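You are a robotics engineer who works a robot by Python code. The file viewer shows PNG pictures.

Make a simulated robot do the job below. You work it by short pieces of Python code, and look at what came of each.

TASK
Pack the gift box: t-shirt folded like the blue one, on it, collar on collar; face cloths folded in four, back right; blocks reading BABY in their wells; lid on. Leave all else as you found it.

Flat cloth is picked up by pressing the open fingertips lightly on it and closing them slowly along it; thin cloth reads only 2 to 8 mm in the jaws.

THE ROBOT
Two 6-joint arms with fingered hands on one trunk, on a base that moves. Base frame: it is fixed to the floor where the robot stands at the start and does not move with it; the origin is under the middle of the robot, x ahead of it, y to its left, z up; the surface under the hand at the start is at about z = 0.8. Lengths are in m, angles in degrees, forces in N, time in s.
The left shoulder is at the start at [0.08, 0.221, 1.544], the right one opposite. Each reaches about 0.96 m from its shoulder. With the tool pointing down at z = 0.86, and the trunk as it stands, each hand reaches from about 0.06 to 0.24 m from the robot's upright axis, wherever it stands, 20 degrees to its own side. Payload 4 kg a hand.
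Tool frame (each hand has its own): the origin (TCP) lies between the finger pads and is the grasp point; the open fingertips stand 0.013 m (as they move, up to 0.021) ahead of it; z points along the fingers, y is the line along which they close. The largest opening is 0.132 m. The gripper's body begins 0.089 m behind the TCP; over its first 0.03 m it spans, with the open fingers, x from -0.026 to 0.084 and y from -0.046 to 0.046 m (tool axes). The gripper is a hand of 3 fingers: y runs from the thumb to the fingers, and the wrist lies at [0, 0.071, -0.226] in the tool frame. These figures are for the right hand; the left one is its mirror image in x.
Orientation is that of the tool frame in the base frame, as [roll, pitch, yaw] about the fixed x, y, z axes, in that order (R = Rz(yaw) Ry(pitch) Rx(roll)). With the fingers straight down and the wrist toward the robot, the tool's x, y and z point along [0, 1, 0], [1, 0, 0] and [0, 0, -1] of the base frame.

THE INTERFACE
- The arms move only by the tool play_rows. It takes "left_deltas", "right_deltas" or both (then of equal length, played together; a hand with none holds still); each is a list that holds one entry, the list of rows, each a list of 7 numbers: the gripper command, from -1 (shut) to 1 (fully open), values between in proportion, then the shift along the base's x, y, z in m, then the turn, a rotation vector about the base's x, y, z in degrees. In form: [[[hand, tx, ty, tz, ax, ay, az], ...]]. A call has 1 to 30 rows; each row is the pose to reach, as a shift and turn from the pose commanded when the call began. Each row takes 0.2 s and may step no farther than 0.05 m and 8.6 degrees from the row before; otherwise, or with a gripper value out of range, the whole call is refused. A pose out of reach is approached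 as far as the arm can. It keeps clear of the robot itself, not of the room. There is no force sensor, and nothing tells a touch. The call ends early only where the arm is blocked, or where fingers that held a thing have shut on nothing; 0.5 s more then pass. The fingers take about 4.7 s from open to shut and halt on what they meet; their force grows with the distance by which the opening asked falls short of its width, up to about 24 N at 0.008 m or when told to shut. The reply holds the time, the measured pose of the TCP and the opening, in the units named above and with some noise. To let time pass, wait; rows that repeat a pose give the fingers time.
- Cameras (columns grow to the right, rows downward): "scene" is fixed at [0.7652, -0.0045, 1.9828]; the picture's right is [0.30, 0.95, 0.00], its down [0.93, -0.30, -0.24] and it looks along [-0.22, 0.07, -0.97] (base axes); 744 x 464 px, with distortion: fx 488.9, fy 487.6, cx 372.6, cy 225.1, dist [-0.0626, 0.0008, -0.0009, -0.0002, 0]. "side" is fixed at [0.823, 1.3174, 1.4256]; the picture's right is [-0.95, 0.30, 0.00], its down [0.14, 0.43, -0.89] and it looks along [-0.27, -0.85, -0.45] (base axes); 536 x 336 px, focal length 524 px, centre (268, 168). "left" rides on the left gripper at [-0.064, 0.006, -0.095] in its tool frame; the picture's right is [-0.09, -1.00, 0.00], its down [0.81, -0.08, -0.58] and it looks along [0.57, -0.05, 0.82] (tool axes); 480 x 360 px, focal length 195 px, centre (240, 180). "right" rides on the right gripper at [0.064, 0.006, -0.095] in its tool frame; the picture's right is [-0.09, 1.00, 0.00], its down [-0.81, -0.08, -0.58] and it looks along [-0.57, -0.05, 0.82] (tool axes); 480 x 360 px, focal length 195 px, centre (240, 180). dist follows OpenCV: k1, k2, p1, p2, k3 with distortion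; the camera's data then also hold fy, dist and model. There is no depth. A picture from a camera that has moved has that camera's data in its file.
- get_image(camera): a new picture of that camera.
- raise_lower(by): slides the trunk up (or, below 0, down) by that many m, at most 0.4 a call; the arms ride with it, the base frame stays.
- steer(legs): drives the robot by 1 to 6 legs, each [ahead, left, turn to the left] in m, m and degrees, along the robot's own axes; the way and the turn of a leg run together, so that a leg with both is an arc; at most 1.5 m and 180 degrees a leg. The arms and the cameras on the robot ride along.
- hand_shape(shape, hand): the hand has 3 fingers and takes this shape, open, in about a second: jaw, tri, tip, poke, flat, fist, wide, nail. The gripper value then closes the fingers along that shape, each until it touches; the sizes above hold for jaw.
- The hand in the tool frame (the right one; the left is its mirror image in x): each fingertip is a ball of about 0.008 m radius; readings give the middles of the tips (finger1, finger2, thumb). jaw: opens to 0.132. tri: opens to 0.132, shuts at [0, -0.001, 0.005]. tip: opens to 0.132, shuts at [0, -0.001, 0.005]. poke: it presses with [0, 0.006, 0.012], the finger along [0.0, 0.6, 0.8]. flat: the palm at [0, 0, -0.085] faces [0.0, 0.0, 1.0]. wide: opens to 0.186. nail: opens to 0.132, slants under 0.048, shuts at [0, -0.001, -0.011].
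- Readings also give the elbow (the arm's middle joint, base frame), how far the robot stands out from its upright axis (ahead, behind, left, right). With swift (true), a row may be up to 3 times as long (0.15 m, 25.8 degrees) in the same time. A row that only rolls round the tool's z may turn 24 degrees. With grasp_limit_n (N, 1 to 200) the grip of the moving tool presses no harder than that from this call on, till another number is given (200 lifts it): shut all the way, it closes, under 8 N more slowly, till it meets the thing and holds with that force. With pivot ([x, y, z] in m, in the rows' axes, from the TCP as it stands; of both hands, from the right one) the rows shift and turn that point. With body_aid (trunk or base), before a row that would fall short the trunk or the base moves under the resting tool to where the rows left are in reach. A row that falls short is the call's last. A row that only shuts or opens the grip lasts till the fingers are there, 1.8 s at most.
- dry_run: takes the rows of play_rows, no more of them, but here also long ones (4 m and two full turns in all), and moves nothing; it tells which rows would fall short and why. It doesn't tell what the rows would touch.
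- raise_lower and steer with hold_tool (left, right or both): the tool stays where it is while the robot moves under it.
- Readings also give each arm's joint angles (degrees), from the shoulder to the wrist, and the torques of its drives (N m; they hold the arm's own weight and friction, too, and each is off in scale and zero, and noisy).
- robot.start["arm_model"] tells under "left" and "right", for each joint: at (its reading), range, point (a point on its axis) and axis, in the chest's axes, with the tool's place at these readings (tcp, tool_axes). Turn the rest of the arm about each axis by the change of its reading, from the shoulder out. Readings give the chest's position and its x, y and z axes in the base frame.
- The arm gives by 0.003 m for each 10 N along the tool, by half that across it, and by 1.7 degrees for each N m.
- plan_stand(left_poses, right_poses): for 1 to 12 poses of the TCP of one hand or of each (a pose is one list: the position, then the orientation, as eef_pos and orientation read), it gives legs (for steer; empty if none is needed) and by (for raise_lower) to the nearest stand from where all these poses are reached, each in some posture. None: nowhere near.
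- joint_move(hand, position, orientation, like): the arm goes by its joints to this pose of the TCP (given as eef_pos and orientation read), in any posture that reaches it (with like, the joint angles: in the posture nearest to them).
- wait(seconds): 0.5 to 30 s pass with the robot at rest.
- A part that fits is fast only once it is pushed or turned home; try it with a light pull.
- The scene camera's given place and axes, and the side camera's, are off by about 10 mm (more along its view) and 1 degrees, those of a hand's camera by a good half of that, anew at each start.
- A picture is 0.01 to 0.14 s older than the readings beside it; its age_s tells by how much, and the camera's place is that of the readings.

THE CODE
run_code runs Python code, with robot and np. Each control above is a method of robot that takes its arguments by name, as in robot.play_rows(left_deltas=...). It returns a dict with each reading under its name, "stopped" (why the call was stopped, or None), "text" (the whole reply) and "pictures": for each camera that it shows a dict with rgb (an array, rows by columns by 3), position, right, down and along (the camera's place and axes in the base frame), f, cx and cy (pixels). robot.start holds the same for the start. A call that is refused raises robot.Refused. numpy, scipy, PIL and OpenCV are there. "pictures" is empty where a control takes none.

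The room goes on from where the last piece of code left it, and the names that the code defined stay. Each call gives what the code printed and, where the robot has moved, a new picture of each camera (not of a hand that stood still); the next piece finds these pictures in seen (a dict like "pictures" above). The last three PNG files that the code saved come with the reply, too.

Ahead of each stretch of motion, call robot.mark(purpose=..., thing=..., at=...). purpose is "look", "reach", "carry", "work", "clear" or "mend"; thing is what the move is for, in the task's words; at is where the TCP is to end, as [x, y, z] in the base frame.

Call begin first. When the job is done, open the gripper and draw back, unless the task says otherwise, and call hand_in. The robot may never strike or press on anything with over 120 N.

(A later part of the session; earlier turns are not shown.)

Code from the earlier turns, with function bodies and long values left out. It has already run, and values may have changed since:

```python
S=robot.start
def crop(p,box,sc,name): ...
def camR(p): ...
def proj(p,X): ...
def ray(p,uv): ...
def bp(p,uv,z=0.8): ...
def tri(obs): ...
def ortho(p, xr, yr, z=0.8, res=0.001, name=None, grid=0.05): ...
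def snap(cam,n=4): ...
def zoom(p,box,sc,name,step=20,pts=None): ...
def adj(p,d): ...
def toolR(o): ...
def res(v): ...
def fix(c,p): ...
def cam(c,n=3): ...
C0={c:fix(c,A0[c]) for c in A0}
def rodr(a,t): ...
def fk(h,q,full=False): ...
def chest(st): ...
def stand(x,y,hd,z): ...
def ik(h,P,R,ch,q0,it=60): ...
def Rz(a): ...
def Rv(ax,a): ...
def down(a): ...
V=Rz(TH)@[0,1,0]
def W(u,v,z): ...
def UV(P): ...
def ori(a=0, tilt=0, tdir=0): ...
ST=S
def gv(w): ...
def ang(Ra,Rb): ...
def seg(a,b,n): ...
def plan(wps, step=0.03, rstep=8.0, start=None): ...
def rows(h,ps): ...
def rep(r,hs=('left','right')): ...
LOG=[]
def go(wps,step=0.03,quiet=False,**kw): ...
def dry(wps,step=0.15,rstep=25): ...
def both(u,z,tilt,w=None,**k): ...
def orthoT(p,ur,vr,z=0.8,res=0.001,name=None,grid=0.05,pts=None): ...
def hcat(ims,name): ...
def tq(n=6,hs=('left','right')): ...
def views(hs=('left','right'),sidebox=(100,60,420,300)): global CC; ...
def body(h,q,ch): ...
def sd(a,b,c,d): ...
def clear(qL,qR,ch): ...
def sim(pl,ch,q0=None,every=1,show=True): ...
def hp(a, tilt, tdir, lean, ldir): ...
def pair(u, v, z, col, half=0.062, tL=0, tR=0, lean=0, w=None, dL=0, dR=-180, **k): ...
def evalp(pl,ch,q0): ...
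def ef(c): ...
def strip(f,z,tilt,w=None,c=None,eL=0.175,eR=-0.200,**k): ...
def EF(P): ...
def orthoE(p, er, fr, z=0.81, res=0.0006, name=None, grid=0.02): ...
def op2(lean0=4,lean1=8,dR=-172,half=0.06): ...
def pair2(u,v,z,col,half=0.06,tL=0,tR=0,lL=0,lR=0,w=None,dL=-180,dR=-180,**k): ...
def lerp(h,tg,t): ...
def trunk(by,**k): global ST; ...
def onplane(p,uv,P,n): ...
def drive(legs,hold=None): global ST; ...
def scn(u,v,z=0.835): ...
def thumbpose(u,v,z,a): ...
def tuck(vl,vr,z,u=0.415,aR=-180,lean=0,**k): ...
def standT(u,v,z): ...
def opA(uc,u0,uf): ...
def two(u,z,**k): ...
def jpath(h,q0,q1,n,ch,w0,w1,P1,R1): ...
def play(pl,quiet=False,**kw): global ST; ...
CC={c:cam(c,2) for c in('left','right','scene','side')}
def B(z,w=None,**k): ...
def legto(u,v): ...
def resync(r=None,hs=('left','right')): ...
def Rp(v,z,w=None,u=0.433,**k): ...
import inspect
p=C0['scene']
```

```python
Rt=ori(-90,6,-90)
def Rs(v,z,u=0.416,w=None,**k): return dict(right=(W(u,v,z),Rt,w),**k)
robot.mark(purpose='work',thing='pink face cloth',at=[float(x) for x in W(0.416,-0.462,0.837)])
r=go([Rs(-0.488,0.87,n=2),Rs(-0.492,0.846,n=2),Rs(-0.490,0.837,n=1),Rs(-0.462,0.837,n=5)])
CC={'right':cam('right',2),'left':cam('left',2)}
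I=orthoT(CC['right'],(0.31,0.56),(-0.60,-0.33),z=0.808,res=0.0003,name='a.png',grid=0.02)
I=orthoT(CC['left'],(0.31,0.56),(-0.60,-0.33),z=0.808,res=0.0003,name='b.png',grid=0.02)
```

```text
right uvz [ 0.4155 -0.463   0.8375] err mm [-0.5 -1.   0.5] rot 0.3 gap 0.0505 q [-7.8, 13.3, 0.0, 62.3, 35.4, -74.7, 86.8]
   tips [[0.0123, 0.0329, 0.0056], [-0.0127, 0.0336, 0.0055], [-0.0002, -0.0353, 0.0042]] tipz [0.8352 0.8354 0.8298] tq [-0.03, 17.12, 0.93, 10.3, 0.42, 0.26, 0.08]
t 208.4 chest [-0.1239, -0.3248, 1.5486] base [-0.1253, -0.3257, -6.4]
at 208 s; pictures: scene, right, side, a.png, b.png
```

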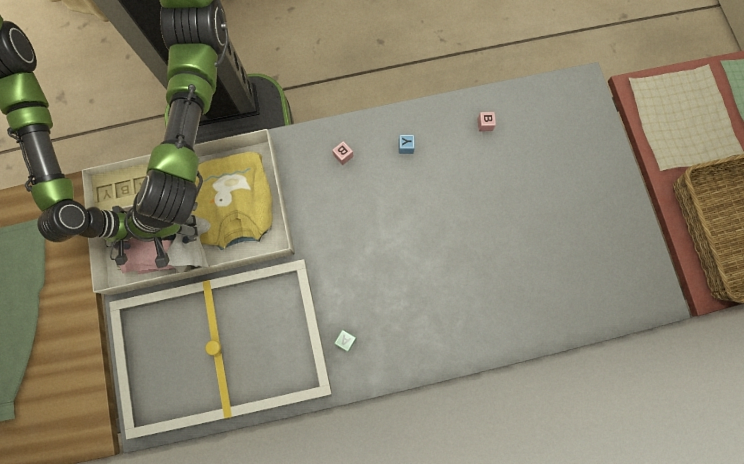

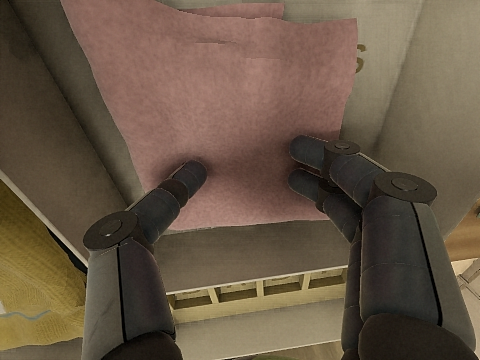

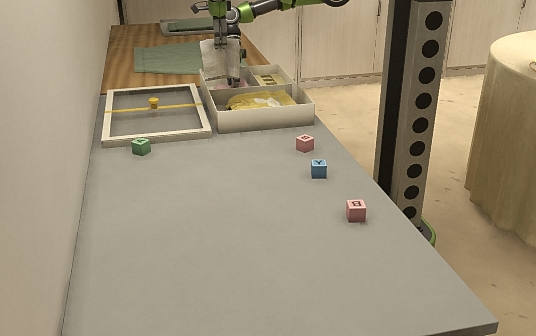

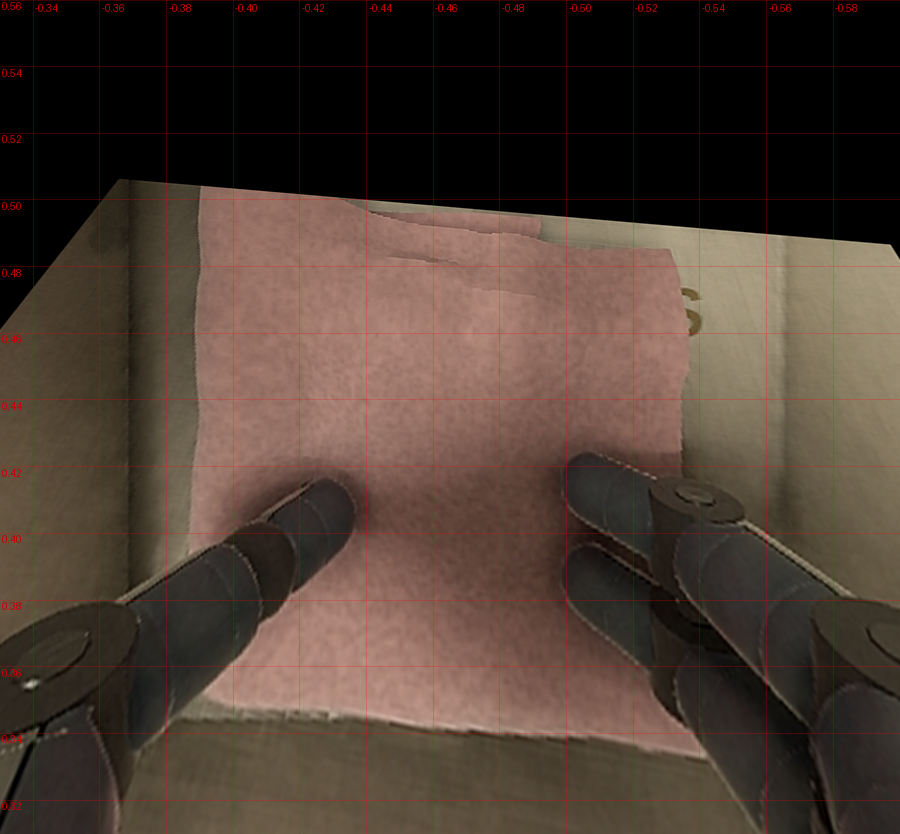

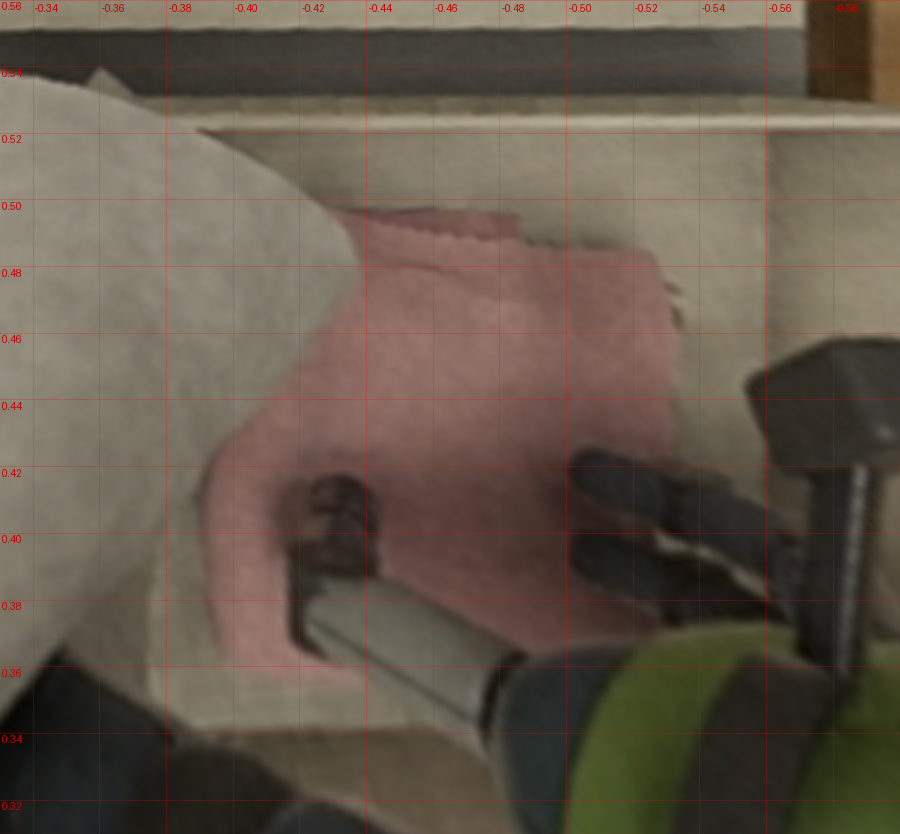

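```python
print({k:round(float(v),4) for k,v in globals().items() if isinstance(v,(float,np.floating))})
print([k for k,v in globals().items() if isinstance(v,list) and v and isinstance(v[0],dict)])
for k,v in list(globals().items()):
    if isinstance(v,list) and v and isinstance(v[0],dict) and any(h in v[0] for h in('left','right')):
        print(k,[[ (h[0],None if w[h][0] is None else np.round(UV(w[h][0]),4).tolist(),w[h][2]) for h in('left','right') if h in w] for w in v][:12])
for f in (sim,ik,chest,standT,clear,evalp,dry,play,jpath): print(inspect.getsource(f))
```

```text
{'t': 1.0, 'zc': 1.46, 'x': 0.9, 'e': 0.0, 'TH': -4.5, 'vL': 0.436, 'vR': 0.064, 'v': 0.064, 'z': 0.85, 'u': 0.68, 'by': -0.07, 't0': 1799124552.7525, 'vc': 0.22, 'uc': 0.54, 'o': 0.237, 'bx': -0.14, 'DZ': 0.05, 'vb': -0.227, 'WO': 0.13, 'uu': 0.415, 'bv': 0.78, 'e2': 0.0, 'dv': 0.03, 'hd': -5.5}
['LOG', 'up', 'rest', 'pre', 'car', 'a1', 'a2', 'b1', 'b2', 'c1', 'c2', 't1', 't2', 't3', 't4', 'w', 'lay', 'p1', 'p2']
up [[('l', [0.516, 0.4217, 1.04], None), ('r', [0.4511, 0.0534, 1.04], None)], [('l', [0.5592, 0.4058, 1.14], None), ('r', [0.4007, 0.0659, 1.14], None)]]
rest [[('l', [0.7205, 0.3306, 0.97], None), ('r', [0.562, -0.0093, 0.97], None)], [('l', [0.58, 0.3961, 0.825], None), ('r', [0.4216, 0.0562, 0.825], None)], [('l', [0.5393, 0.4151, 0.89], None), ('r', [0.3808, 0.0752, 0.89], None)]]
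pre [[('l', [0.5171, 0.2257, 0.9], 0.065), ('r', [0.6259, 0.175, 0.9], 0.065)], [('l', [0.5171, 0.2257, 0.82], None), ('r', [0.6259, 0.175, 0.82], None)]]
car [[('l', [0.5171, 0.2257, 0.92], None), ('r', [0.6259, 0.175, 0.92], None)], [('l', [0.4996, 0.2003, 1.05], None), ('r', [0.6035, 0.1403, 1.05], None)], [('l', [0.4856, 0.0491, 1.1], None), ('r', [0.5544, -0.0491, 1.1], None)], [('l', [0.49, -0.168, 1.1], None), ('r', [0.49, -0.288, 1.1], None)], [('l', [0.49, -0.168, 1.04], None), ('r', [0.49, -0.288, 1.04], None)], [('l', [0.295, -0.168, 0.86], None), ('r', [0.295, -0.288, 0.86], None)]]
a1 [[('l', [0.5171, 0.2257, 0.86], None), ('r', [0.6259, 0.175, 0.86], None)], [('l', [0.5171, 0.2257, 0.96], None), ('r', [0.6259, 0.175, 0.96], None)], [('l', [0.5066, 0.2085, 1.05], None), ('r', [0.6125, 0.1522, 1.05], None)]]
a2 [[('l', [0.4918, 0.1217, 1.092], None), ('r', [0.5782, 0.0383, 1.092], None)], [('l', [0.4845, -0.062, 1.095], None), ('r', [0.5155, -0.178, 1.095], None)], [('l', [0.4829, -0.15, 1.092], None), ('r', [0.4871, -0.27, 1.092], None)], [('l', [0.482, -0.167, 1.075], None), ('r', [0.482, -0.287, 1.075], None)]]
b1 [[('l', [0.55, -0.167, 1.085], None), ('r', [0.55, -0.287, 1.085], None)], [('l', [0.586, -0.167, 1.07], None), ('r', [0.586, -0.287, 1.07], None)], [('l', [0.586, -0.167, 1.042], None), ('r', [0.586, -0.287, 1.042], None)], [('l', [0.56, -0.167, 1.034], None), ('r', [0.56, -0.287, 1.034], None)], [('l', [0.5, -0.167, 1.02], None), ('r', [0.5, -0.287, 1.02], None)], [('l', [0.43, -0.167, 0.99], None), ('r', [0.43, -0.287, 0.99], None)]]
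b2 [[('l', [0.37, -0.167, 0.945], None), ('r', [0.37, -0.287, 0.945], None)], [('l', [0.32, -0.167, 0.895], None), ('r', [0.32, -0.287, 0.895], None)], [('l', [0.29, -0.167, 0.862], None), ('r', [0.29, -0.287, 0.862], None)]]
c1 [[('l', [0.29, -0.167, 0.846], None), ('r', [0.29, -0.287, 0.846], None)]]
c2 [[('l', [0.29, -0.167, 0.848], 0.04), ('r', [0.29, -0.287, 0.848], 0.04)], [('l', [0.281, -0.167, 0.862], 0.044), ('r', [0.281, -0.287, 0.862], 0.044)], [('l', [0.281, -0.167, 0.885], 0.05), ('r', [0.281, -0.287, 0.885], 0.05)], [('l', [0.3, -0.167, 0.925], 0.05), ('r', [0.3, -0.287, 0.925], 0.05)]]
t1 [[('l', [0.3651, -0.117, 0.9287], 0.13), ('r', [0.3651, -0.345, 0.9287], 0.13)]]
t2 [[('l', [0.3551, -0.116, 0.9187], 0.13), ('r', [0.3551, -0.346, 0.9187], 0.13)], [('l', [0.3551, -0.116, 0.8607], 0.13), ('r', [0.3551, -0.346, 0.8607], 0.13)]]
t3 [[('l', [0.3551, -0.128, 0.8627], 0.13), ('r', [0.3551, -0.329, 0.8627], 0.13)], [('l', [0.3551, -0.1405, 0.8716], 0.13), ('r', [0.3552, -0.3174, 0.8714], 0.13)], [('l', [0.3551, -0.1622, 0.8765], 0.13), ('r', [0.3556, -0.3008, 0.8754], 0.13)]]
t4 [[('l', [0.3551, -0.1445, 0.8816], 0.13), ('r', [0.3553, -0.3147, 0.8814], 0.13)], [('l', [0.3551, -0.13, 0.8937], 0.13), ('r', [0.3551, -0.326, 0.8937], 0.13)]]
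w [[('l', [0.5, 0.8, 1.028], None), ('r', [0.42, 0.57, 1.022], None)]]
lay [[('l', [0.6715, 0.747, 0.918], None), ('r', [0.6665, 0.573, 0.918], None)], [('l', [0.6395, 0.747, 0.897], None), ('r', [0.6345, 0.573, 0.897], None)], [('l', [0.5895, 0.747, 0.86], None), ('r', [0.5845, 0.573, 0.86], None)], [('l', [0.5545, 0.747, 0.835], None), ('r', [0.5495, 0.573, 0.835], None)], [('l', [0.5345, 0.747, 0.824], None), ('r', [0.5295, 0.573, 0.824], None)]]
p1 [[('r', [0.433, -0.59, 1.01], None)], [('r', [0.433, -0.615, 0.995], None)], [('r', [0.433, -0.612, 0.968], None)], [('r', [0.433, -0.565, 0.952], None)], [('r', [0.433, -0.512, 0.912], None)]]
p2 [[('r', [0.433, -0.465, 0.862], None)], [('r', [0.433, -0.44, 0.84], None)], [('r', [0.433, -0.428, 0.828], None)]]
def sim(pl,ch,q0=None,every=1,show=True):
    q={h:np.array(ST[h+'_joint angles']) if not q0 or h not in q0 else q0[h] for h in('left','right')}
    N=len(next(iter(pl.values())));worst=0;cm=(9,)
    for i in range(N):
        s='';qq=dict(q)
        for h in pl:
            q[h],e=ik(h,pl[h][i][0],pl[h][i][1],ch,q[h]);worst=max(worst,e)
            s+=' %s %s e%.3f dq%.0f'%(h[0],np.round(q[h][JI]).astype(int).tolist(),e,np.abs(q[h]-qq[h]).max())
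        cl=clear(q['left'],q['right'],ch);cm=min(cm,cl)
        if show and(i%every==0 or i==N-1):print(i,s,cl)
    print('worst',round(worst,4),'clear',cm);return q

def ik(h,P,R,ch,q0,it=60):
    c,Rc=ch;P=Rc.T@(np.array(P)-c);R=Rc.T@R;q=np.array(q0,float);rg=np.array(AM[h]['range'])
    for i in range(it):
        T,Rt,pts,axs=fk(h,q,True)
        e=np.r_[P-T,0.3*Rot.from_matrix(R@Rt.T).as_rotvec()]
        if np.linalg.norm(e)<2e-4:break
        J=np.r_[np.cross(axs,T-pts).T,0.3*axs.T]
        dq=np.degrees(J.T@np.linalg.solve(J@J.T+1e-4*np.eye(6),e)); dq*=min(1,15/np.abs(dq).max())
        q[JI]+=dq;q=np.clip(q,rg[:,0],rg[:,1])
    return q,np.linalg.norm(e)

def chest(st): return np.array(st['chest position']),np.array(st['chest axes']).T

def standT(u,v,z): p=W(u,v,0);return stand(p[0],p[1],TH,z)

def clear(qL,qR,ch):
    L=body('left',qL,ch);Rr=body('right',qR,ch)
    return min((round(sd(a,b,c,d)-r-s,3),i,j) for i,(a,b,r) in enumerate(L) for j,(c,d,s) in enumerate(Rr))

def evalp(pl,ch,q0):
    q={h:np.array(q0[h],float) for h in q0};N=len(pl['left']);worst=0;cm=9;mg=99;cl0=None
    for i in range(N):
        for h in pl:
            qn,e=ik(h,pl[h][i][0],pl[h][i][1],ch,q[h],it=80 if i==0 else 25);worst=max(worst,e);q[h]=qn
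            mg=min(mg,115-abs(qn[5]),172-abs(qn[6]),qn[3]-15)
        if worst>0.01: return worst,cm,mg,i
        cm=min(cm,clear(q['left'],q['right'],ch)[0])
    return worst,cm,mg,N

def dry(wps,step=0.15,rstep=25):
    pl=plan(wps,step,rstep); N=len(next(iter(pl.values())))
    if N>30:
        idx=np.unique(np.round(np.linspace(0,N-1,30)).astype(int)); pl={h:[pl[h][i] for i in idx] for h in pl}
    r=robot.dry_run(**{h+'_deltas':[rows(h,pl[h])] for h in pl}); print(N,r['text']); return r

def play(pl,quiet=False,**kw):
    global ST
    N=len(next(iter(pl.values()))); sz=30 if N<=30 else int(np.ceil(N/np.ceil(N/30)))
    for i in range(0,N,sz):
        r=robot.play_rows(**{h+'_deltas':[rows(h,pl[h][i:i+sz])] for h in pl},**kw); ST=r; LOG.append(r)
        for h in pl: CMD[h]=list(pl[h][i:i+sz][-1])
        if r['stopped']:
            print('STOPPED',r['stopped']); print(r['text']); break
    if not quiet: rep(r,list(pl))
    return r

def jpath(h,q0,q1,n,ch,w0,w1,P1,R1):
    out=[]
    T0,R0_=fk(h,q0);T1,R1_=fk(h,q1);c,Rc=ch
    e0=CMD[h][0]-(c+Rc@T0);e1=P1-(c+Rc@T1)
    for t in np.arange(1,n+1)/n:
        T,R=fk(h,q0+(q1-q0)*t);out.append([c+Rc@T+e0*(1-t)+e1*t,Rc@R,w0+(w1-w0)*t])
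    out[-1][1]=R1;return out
at 208 s; pictures: none, as the robot has not moved
```

```python
for i,r in enumerate(LOG[-22:]):
    print(r['clock'],[ (h[0],np.round(UV(np.array(r[h+'_eef_pos'])),4).tolist(),r[h+'_finger_gap']) for h in('left','right')])
for a in (0,-15,-30):
    wps=[dict(right=(W(0.416,-0.47,0.89),ori(-90),0.05)),dict(right=(W(0.415,-0.518,0.90),ori(a),0.05)),dict(right=(W(0.415,-0.518,0.82),ori(a),0.05)),dict(right=(W(0.415,-0.47,0.89),ori(a),0.05))]
    print(a); q=sim(plan(wps,0.05),chest(ST),every=4)
```

```text
109.7 [('l', [0.347, 0.7486, 0.937], 0.0455), ('r', [0.342, 0.5736, 0.9364], 0.0458)]
112.9 [('l', [0.3485, 0.7488, 0.8165], 0.0461), ('r', [0.3429, 0.5738, 0.817], 0.0467)]
116.4 [('l', [0.348, 0.7486, 0.8146], 0.0128), ('r', [0.3429, 0.5739, 0.8147], 0.0162)]
119.5 [('l', [0.4361, 0.7499, 0.9371], 0.0113), ('r', [0.4304, 0.5728, 0.9366], 0.0136)]
126.4 [('l', [0.2961, 0.7499, 0.8269], 0.0113), ('r', [0.2899, 0.5729, 0.8264], 0.0119)]
131.0 [('l', [0.2808, 0.7497, 0.8673], 0.0444), ('r', [0.2752, 0.5724, 0.8658], 0.0444)]
134.1 [('l', [0.6483, 0.7463, 0.8536], 0.0444), ('r', [0.6422, 0.5728, 0.8529], 0.0447)]
135.7 [('l', [0.6494, 0.7461, 0.8167], 0.0458), ('r', [0.6439, 0.5731, 0.8172], 0.0458)]
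138.9 [('l', [0.649, 0.7457, 0.8147], 0.0125), ('r', [0.6442, 0.5732, 0.8151], 0.0136)]
141.5 [('l', [0.6736, 0.7451, 0.9361], 0.0125), ('r', [0.6682, 0.5702, 0.9355], 0.0119)]
148.2 [('l', [0.5335, 0.7451, 0.8255], 0.0116), ('r', [0.5276, 0.5703, 0.8246], 0.011)]
152.1 [('l', [0.5181, 0.7455, 0.8869], 0.049), ('r', [0.5121, 0.5705, 0.8858], 0.049)]
158.0 [('l', [0.6482, 0.6245, 0.9699], 0.0513), ('r', [0.3377, 0.659, 0.8693], 0.0534)]
162.6 [('l', [0.5706, 0.6594, 0.8701], 0.0542), ('r', [0.3377, 0.6589, 0.8693], 0.0534)]
164.4 [('l', [0.5764, 0.6597, 0.8192], 0.0548), ('r', [0.3405, 0.6584, 0.8194], 0.0542)]
169.2 [('l', [0.5763, 0.6599, 0.8177], 0.0159), ('r', [0.3406, 0.6585, 0.8178], 0.0168)]
175.4 [('l', [0.5758, 0.6602, 0.842], 0.0151), ('r', [0.3398, 0.6581, 0.8409], 0.0165)]
181.1 [('l', [0.4974, 0.7987, 1.0306], 0.0151), ('r', [0.4174, 0.5672, 1.0234], 0.0165)]
193.8 [('l', [0.4856, -0.2967, 1.0308], 0.0151), ('r', [0.4327, -0.5128, 0.912], 0.0165)]
196.8 [('l', [0.4854, -0.2967, 1.0308], 0.0151), ('r', [0.4334, -0.4292, 0.8293], 0.0165)]
205.8 [('l', [0.4856, -0.2967, 1.0309], 0.0151), ('r', [0.4329, -0.461, 0.9145], 0.0484)]
208.4 [('l', [0.4856, -0.2966, 1.0308], 0.0151), ('r', [0.4155, -0.463, 0.8375], 0.0505)]
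0
0  r [-6, 12, 67, 38, -79, 87] e0.000 dq5 (np.float64(0.104), 7, 4)
4  r [-3, 16, 67, 37, -98, 69] e0.000 dq6 (np.float64(0.108), 7, 4)
8  r [-4, 21, 60, 26, -112, 42] e0.000 dq7 (np.float64(0.099), 7, 6)
12  r [-6, 24, 56, 8, -115, 13] e0.029 dq8 (np.float64(0.098), 7, 3)
16  r [-8, 124, 2, -26, 115, -41] e1.195 dq207 (np.float64(0.319), 0, 0)
17  r [8, 124, 2, -90, 115, -172] e1.204 dq131 (np.float64(0.32), 0, 0)
worst 1.2041 clear (np.float64(0.087), 7, 3)
-15
0  r [-6, 12, 67, 38, -79, 87] e0.000 dq5 (np.float64(0.104), 7, 4)
4  r [-3, 16, 67, 37, -98, 69] e0.000 dq6 (np.float64(0.11), 7, 4)
8  r [-3, 21, 60, 26, -112, 42] e0.000 dq7 (np.float64(0.103), 7, 6)
12  r [-4, 27, 45, 12, -110, 17] e0.000 dq12 (np.float64(0.105), 7, 3)
15  r [-9, 25, 53, 16, -115, 25] e0.000 dq11 (np.float64(0.063), 7, 3)
worst 0.0246 clear (np.float64(0.063), 7, 3)
-30
0  r [-6, 12, 67, 38, -79, 87] e0.000 dq5 (np.float64(0.104), 7, 4)
4  r [-2, 16, 67, 37, -98, 68] e0.000 dq6 (np.float64(0.112), 7, 5)
8  r [-2, 21, 61, 25, -113, 41] e0.000 dq7 (np.float64(0.108), 7, 6)
12  r [-5, 26, 46, 21, -105, 32] e0.000 dq18 (np.float64(0.099), 7, 3)
13  r [-8, 23, 56, 24, -111, 38] e0.000 dq11 (np.float64(0.081), 7, 3)
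worst 0.0042 clear (np.float64(0.081), 7, 3)
at 208 s; pictures: none, as the robot has not moved
```

```python
Ra=ori(-168)
wps=[dict(right=(W(0.417,-0.466,0.862),ori(-92,3,-90),0.048),n=2),dict(right=(W(0.42,-0.49,0.895),ori(-122),0.046)),dict(right=(W(0.421,-0.515,0.885),ori(-160),0.046)),dict(right=(W(0.421,-0.517,0.862),Ra,0.046),n=2)]
full=wps+[dict(right=(W(0.421,-0.517,0.82),Ra,0.046)),dict(right=(W(0.421,-0.465,0.885),Ra,0.046))]
q=sim(plan(full,0.05),chest(ST),every=3)
r=dry(full)
```

```text
0  r [-7, 13, 64, 36, -76, 87] e0.000 dq2 (np.float64(0.102), 7, 3)
3  r [-4, 9, 74, 38, -73, 101] e0.000 dq6 (np.float64(0.104), 7, 5)
6  r [-3, 4, 82, 33, -62, 121] e0.000 dq7 (np.float64(0.112), 7, 5)
9  r [-4, 2, 84, 21, -51, 146] e0.000 dq9 (np.float64(0.131), 7, 5)
12  r [-6, 2, 80, 8, -42, 168] e0.000 dq6 (np.float64(0.144), 7, 3)
15  r [-13, 2, 83, 0, -46, 172] e0.040 dq6 (np.float64(0.095), 7, 4)
worst 0.0395 clear (np.float64(0.095), 7, 4)
10 right hand would fall short: row 10 (row 10: joint 6 at its end (1 is at the shoulder); short by 0.033 m and 1.0 degrees; no clear posture reaches the last pose from here; it does with the base 0.071 m ahead and 0.071 to the left; it does with the tool turned by [-9.0, -12.0, 0.0] degrees about the base axes; with body_aid the robot looks for a place from which the rows are in reach)
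right fingertips at the last pose, as now bent (base frame): [[0.352, -0.514, 0.88], [0.349, -0.49, 0.88], [0.418, -0.493, 0.881]]
at 208 s; pictures: scene, side
```

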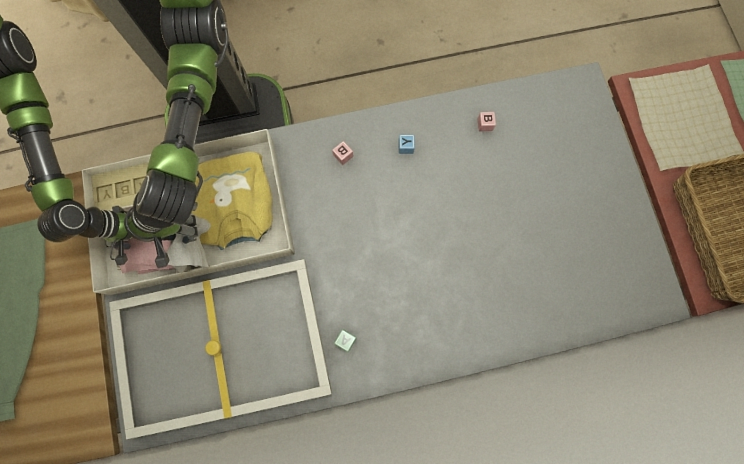

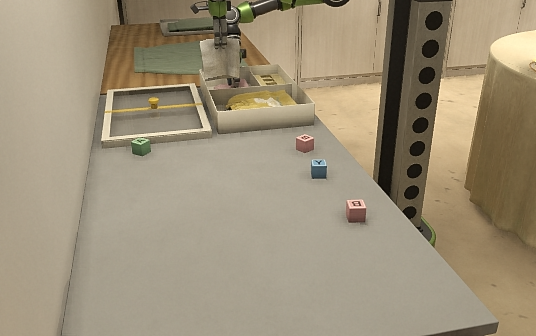

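```python
Ra=ori(-158)
wps=[dict(right=(W(0.417,-0.466,0.862),ori(-92,3,-90),0.048),n=2),dict(right=(W(0.42,-0.49,0.892),ori(-122),0.046)),dict(right=(W(0.421,-0.513,0.882),ori(-152),0.046)),dict(right=(W(0.421,-0.516,0.86),Ra,0.046),n=2)]
full=wps+[dict(right=(W(0.421,-0.517,0.82),Ra,0.046)),dict(right=(W(0.421,-0.465,0.885),Ra,0.046))]
r=dry(full)
if 'every row is in reach' in r['text']:
    robot.mark(purpose='reach',thing='pink face cloth, upper end',at=[float(x) for x in W(0.421,-0.517,0.821)])
    go(wps)
    CC={'right':cam('right',2),'left':cam('left',2)}
    tips=UV(np.array(ST['right_eef_pos'])+np.array(ST['right_fingertips'])@toolR(ST['right_orientation']).T) if False else np.array([UV(np.array(ST['right_eef_pos'])+toolR(ST['right_orientation'])@np.array(t)) for t in ST['right_fingertips']])
    I=orthoT(CC['right'],(0.31,0.56),(-0.60,-0.33),z=0.808,res=0.0003,name='a.png',grid=0.02,pts=tips[:,:2])
    I=orthoT(CC['left'],(0.31,0.56),(-0.60,-0.33),z=0.808,res=0.0003,name='b.png',grid=0.02,pts=tips[:,:2])
```

```text
10 every row is in reach
right fingertips at the last pose, as now bent (base frame): [[0.355, -0.519, 0.88], [0.348, -0.496, 0.88], [0.416, -0.487, 0.881]]
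right uvz [ 0.4205 -0.517   0.86  ] err mm [-0.5 -1.   0. ] rot 0.3 gap 0.0455 q [-3.9, 1.8, 0.0, 79.7, 18.3, -44.9, 151.0]
   tips [[0.0115, 0.0308, 0.0048], [-0.012, 0.032, 0.0046], [0.0005, -0.0312, 0.0038]] tipz [0.8553 0.8555 0.8561] tq [-0.14, 14.06, 0.86, 11.2, 0.13, 0.74, 0.15]
t 211.4 chest [-0.1241, -0.3249, 1.5486] base [-0.1253, -0.3257, -6.4]
at 211 s; pictures: scene, right, side, a.png, b.png
```

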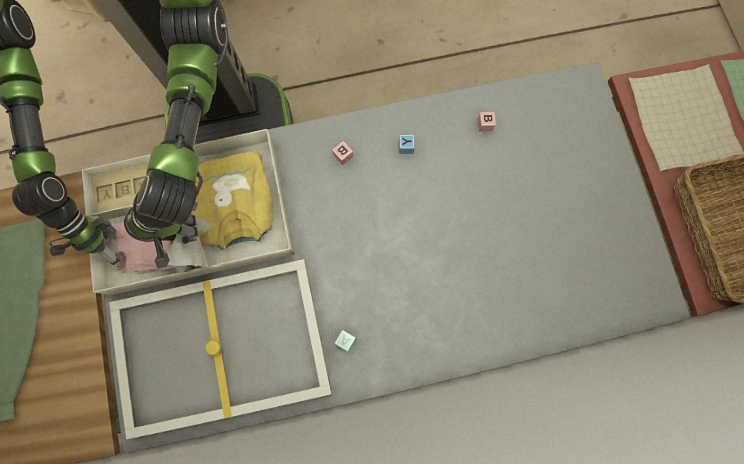

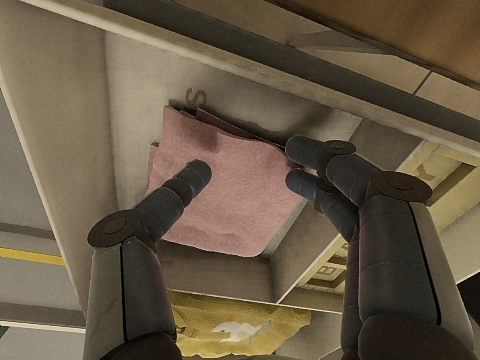

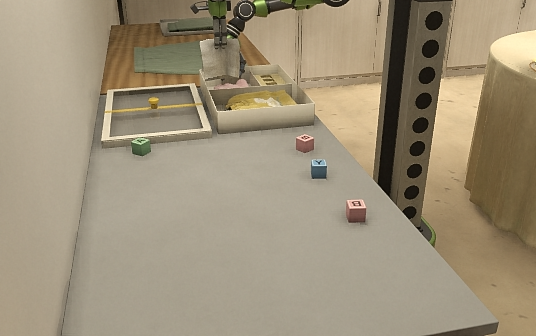

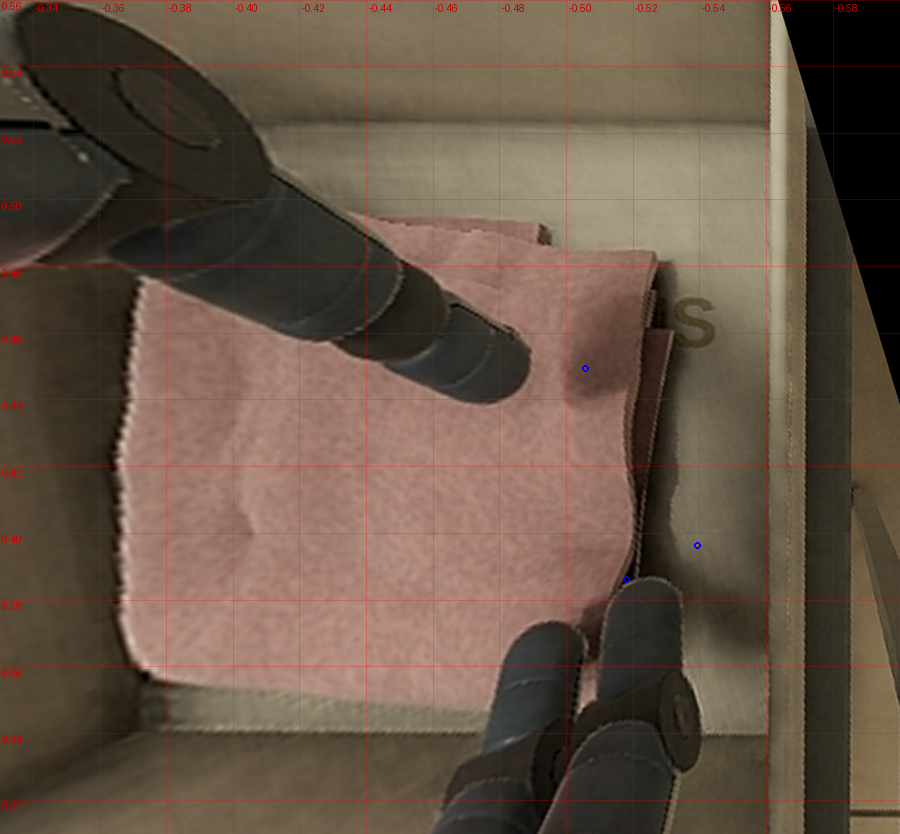

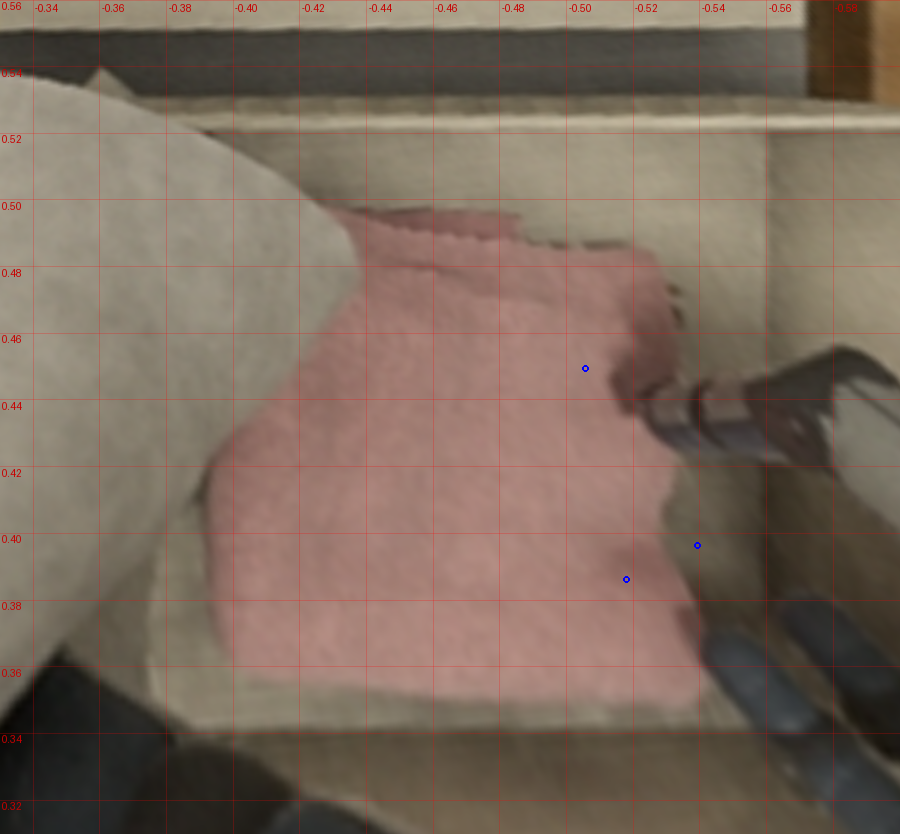

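```python
CC['right']=cam('right',5)
p=dict(CC['right']); p['rgb']=np.clip((CC['right']['rgb']/255.)**0.65*255*1.1,0,255).astype(np.uint8)
zoom(p,(135,80,315,200),7,'a.png',step=0)
zoom(p,(135,90,235,170),12,'b.png',step=10)
```

```text
at 211 s; pictures: a.png, b.png
```

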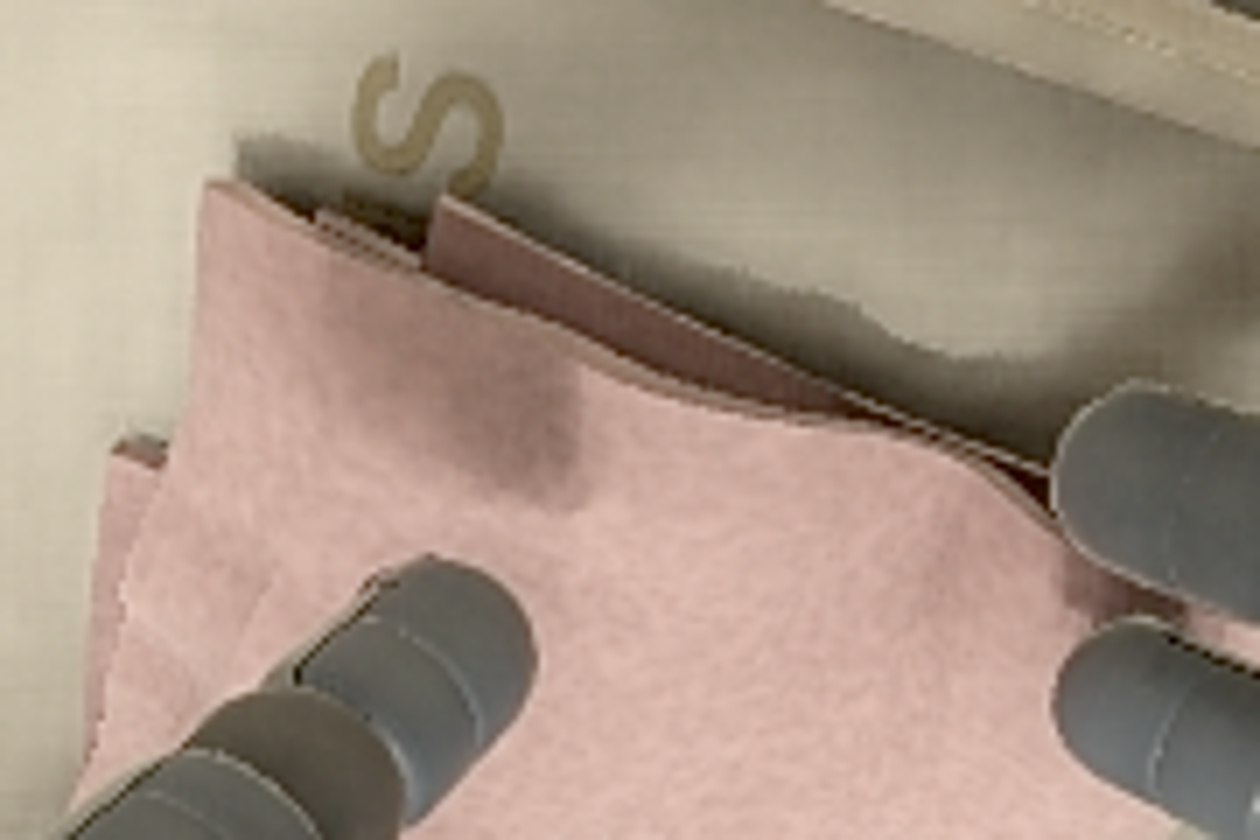

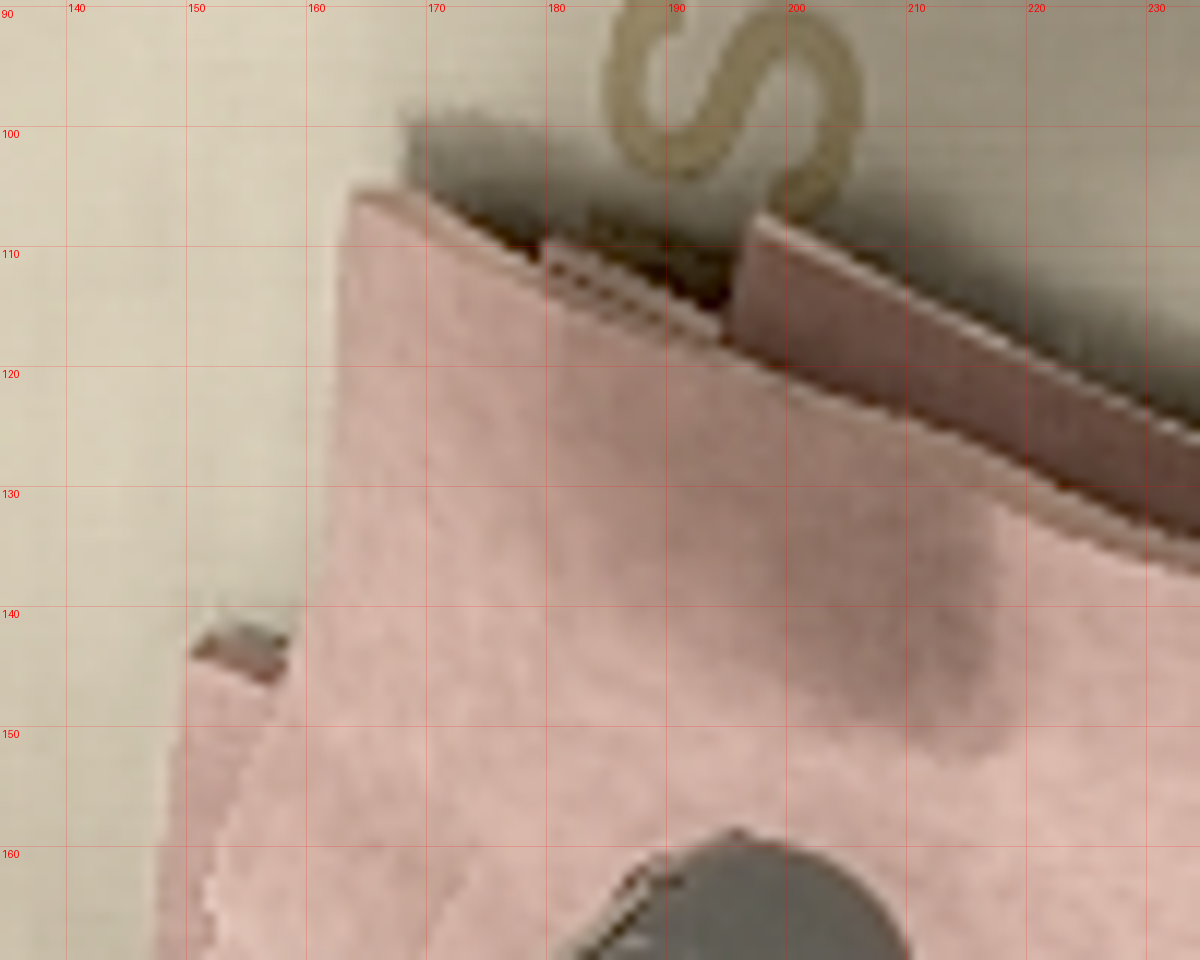

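```python
wps=[dict(right=(W(0.425,-0.52,0.905),Ra,0.046),n=2),dict(right=(W(0.44,-0.58,0.95),ori(-155),0.06)),dict(right=(W(0.45,-0.69,0.96),ori(-150),0.08))]
r=dry(wps)
if 'every row is in reach' in r['text']:
    robot.mark(purpose='clear',thing='pink face cloth',at=[float(x) for x in W(0.45,-0.69,0.96)])
    go(wps,step=0.04)
    views(['left','right'],sidebox=(150,0,330,135))
```

```text
4 every row is in reach
right fingertips at the last pose, as now bent (base frame): [[0.371, -0.748, 0.955], [0.36, -0.727, 0.955], [0.423, -0.71, 0.956]]
right uvz [ 0.4491 -0.6915  0.9597] err mm [-0.9 -1.5 -0.3] rot 0.4 gap 0.0803 q [20.4, 10.3, 0.0, 86.2, 32.3, -72.3, 124.6]
   tips [[0.0118, 0.0479, 0.0052], [-0.0114, 0.0465, 0.0044], [0.0001, -0.0491, 0.0043]] tipz [0.9545 0.9554 0.9553] tq [0.09, 18.56, 0.86, 12.16, 0.31, 0.42, 0.07]
t 213.4 chest [-0.1239, -0.3257, 1.5486] base [-0.1253, -0.3257, -6.4]
at 213 s; pictures: scene, right, side, a.png, b.png
```

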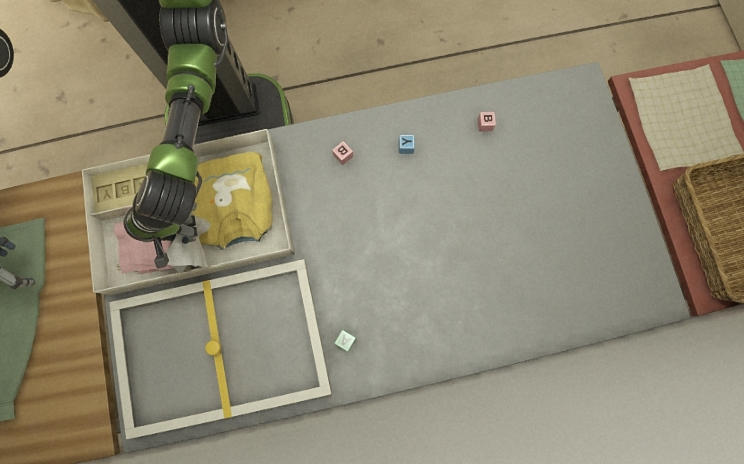

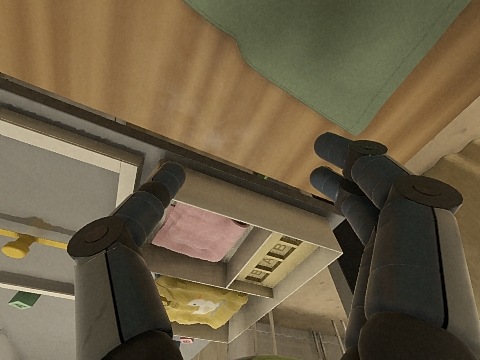

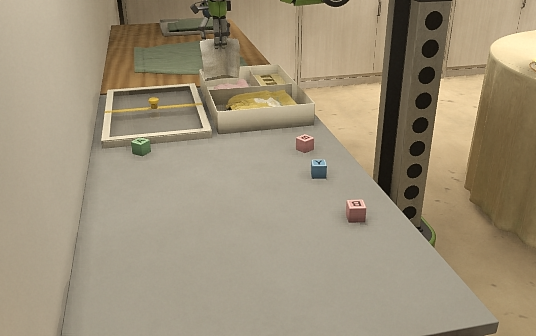

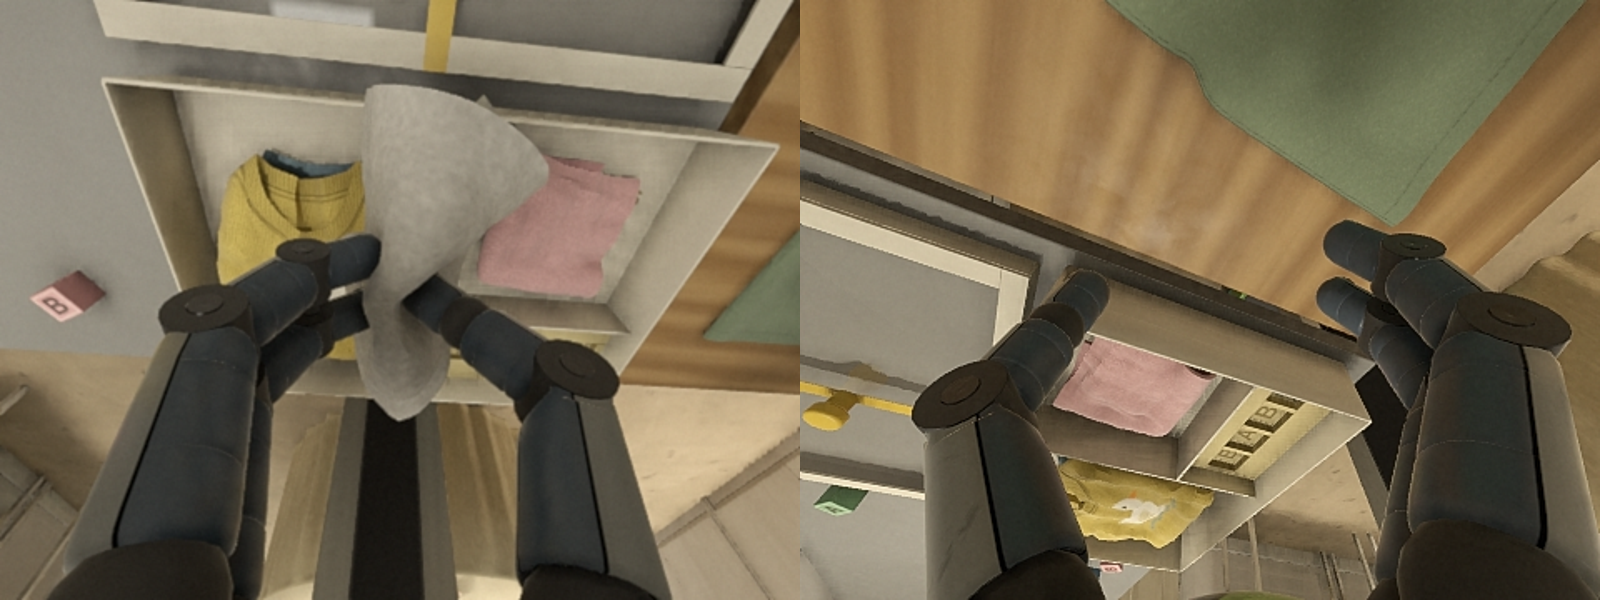

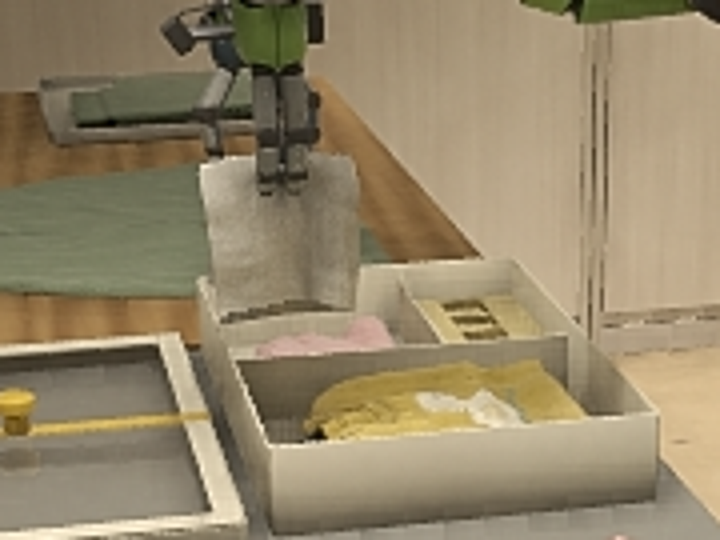

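```python
S=cam('side',8); Sc=cam('scene',6); L=cam('left',4)
p=dict(S); p['rgb']=np.clip((S['rgb'].astype(float)-60)*1.7,0,255).astype(np.uint8)
zoom(p,(190,30,255,95),16,'a.png',step=10)
p=dict(Sc); p['rgb']=np.clip((Sc['rgb'].astype(float)-60)*1.7,0,255).astype(np.uint8)
zoom(p,(150,205,225,280),14,'b.png',step=10)
zoom(L,(200,30,350,260),5,'c.png',step=20)
for uv in [(202,79),(220,76),(238,77),(205,81),(222,79)]:
    o=[]
    for v in (-0.28,-0.30,-0.33,-0.36):
        P=onplane(S,uv,W(0.48,v,0),V) if False else None
    print(uv)
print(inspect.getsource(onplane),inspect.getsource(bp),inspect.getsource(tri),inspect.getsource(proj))
```

```text
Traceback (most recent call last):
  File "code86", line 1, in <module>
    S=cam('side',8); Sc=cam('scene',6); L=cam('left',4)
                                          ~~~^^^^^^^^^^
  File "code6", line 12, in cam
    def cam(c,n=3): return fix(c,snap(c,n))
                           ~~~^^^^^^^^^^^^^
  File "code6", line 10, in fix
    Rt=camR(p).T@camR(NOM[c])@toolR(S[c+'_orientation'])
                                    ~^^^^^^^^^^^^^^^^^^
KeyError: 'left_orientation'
at 213 s; pictures: none, as the robot has not moved
```

```python
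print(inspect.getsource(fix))
S=robot.start
print([k for k in S.keys()])
pS=cam('side',8); pC=cam('scene',6); pL=cam('left',4)
p=dict(pS); p['rgb']=np.clip((pS['rgb'].astype(float)-60)*1.7,0,255).astype(np.uint8)
zoom(p,(190,30,255,95),16,'a.png',step=10)
p=dict(pC); p['rgb']=np.clip((pC['rgb'].astype(float)-60)*1.7,0,255).astype(np.uint8)
zoom(p,(150,205,225,280),14,'b.png',step=10)
zoom(pL,(200,30,350,260),5,'c.png',step=20)
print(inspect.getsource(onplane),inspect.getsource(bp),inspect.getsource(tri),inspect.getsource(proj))
print(pL['position'],CC['left']['position'],pL['along'],CC['left']['along'])
```

```text
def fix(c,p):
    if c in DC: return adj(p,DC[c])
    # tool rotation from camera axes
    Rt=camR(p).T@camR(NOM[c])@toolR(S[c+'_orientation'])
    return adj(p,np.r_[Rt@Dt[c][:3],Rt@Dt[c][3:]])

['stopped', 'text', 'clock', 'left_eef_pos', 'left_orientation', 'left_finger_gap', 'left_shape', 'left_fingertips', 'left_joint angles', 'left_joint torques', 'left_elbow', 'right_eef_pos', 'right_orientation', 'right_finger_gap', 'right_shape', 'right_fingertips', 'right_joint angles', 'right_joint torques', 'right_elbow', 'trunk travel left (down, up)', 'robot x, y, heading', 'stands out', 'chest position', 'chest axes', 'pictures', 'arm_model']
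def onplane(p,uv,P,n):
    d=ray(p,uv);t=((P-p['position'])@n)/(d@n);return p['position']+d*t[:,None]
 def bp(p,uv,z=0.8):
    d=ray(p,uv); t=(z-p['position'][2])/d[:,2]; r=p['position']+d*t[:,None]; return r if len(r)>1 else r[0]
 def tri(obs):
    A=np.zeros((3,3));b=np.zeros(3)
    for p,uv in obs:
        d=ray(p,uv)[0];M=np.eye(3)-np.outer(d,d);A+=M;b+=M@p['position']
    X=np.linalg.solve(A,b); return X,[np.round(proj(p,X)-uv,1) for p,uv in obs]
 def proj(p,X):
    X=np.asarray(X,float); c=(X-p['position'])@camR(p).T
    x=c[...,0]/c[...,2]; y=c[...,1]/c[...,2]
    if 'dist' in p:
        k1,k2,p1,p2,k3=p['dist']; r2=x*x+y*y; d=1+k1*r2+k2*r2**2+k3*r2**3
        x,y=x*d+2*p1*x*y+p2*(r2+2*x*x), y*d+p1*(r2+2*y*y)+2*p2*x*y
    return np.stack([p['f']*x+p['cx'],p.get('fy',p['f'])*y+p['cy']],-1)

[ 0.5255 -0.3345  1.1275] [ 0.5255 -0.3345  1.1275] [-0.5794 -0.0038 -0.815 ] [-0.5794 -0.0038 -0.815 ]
at 213 s; pictures: a.png, b.png, c.png
```

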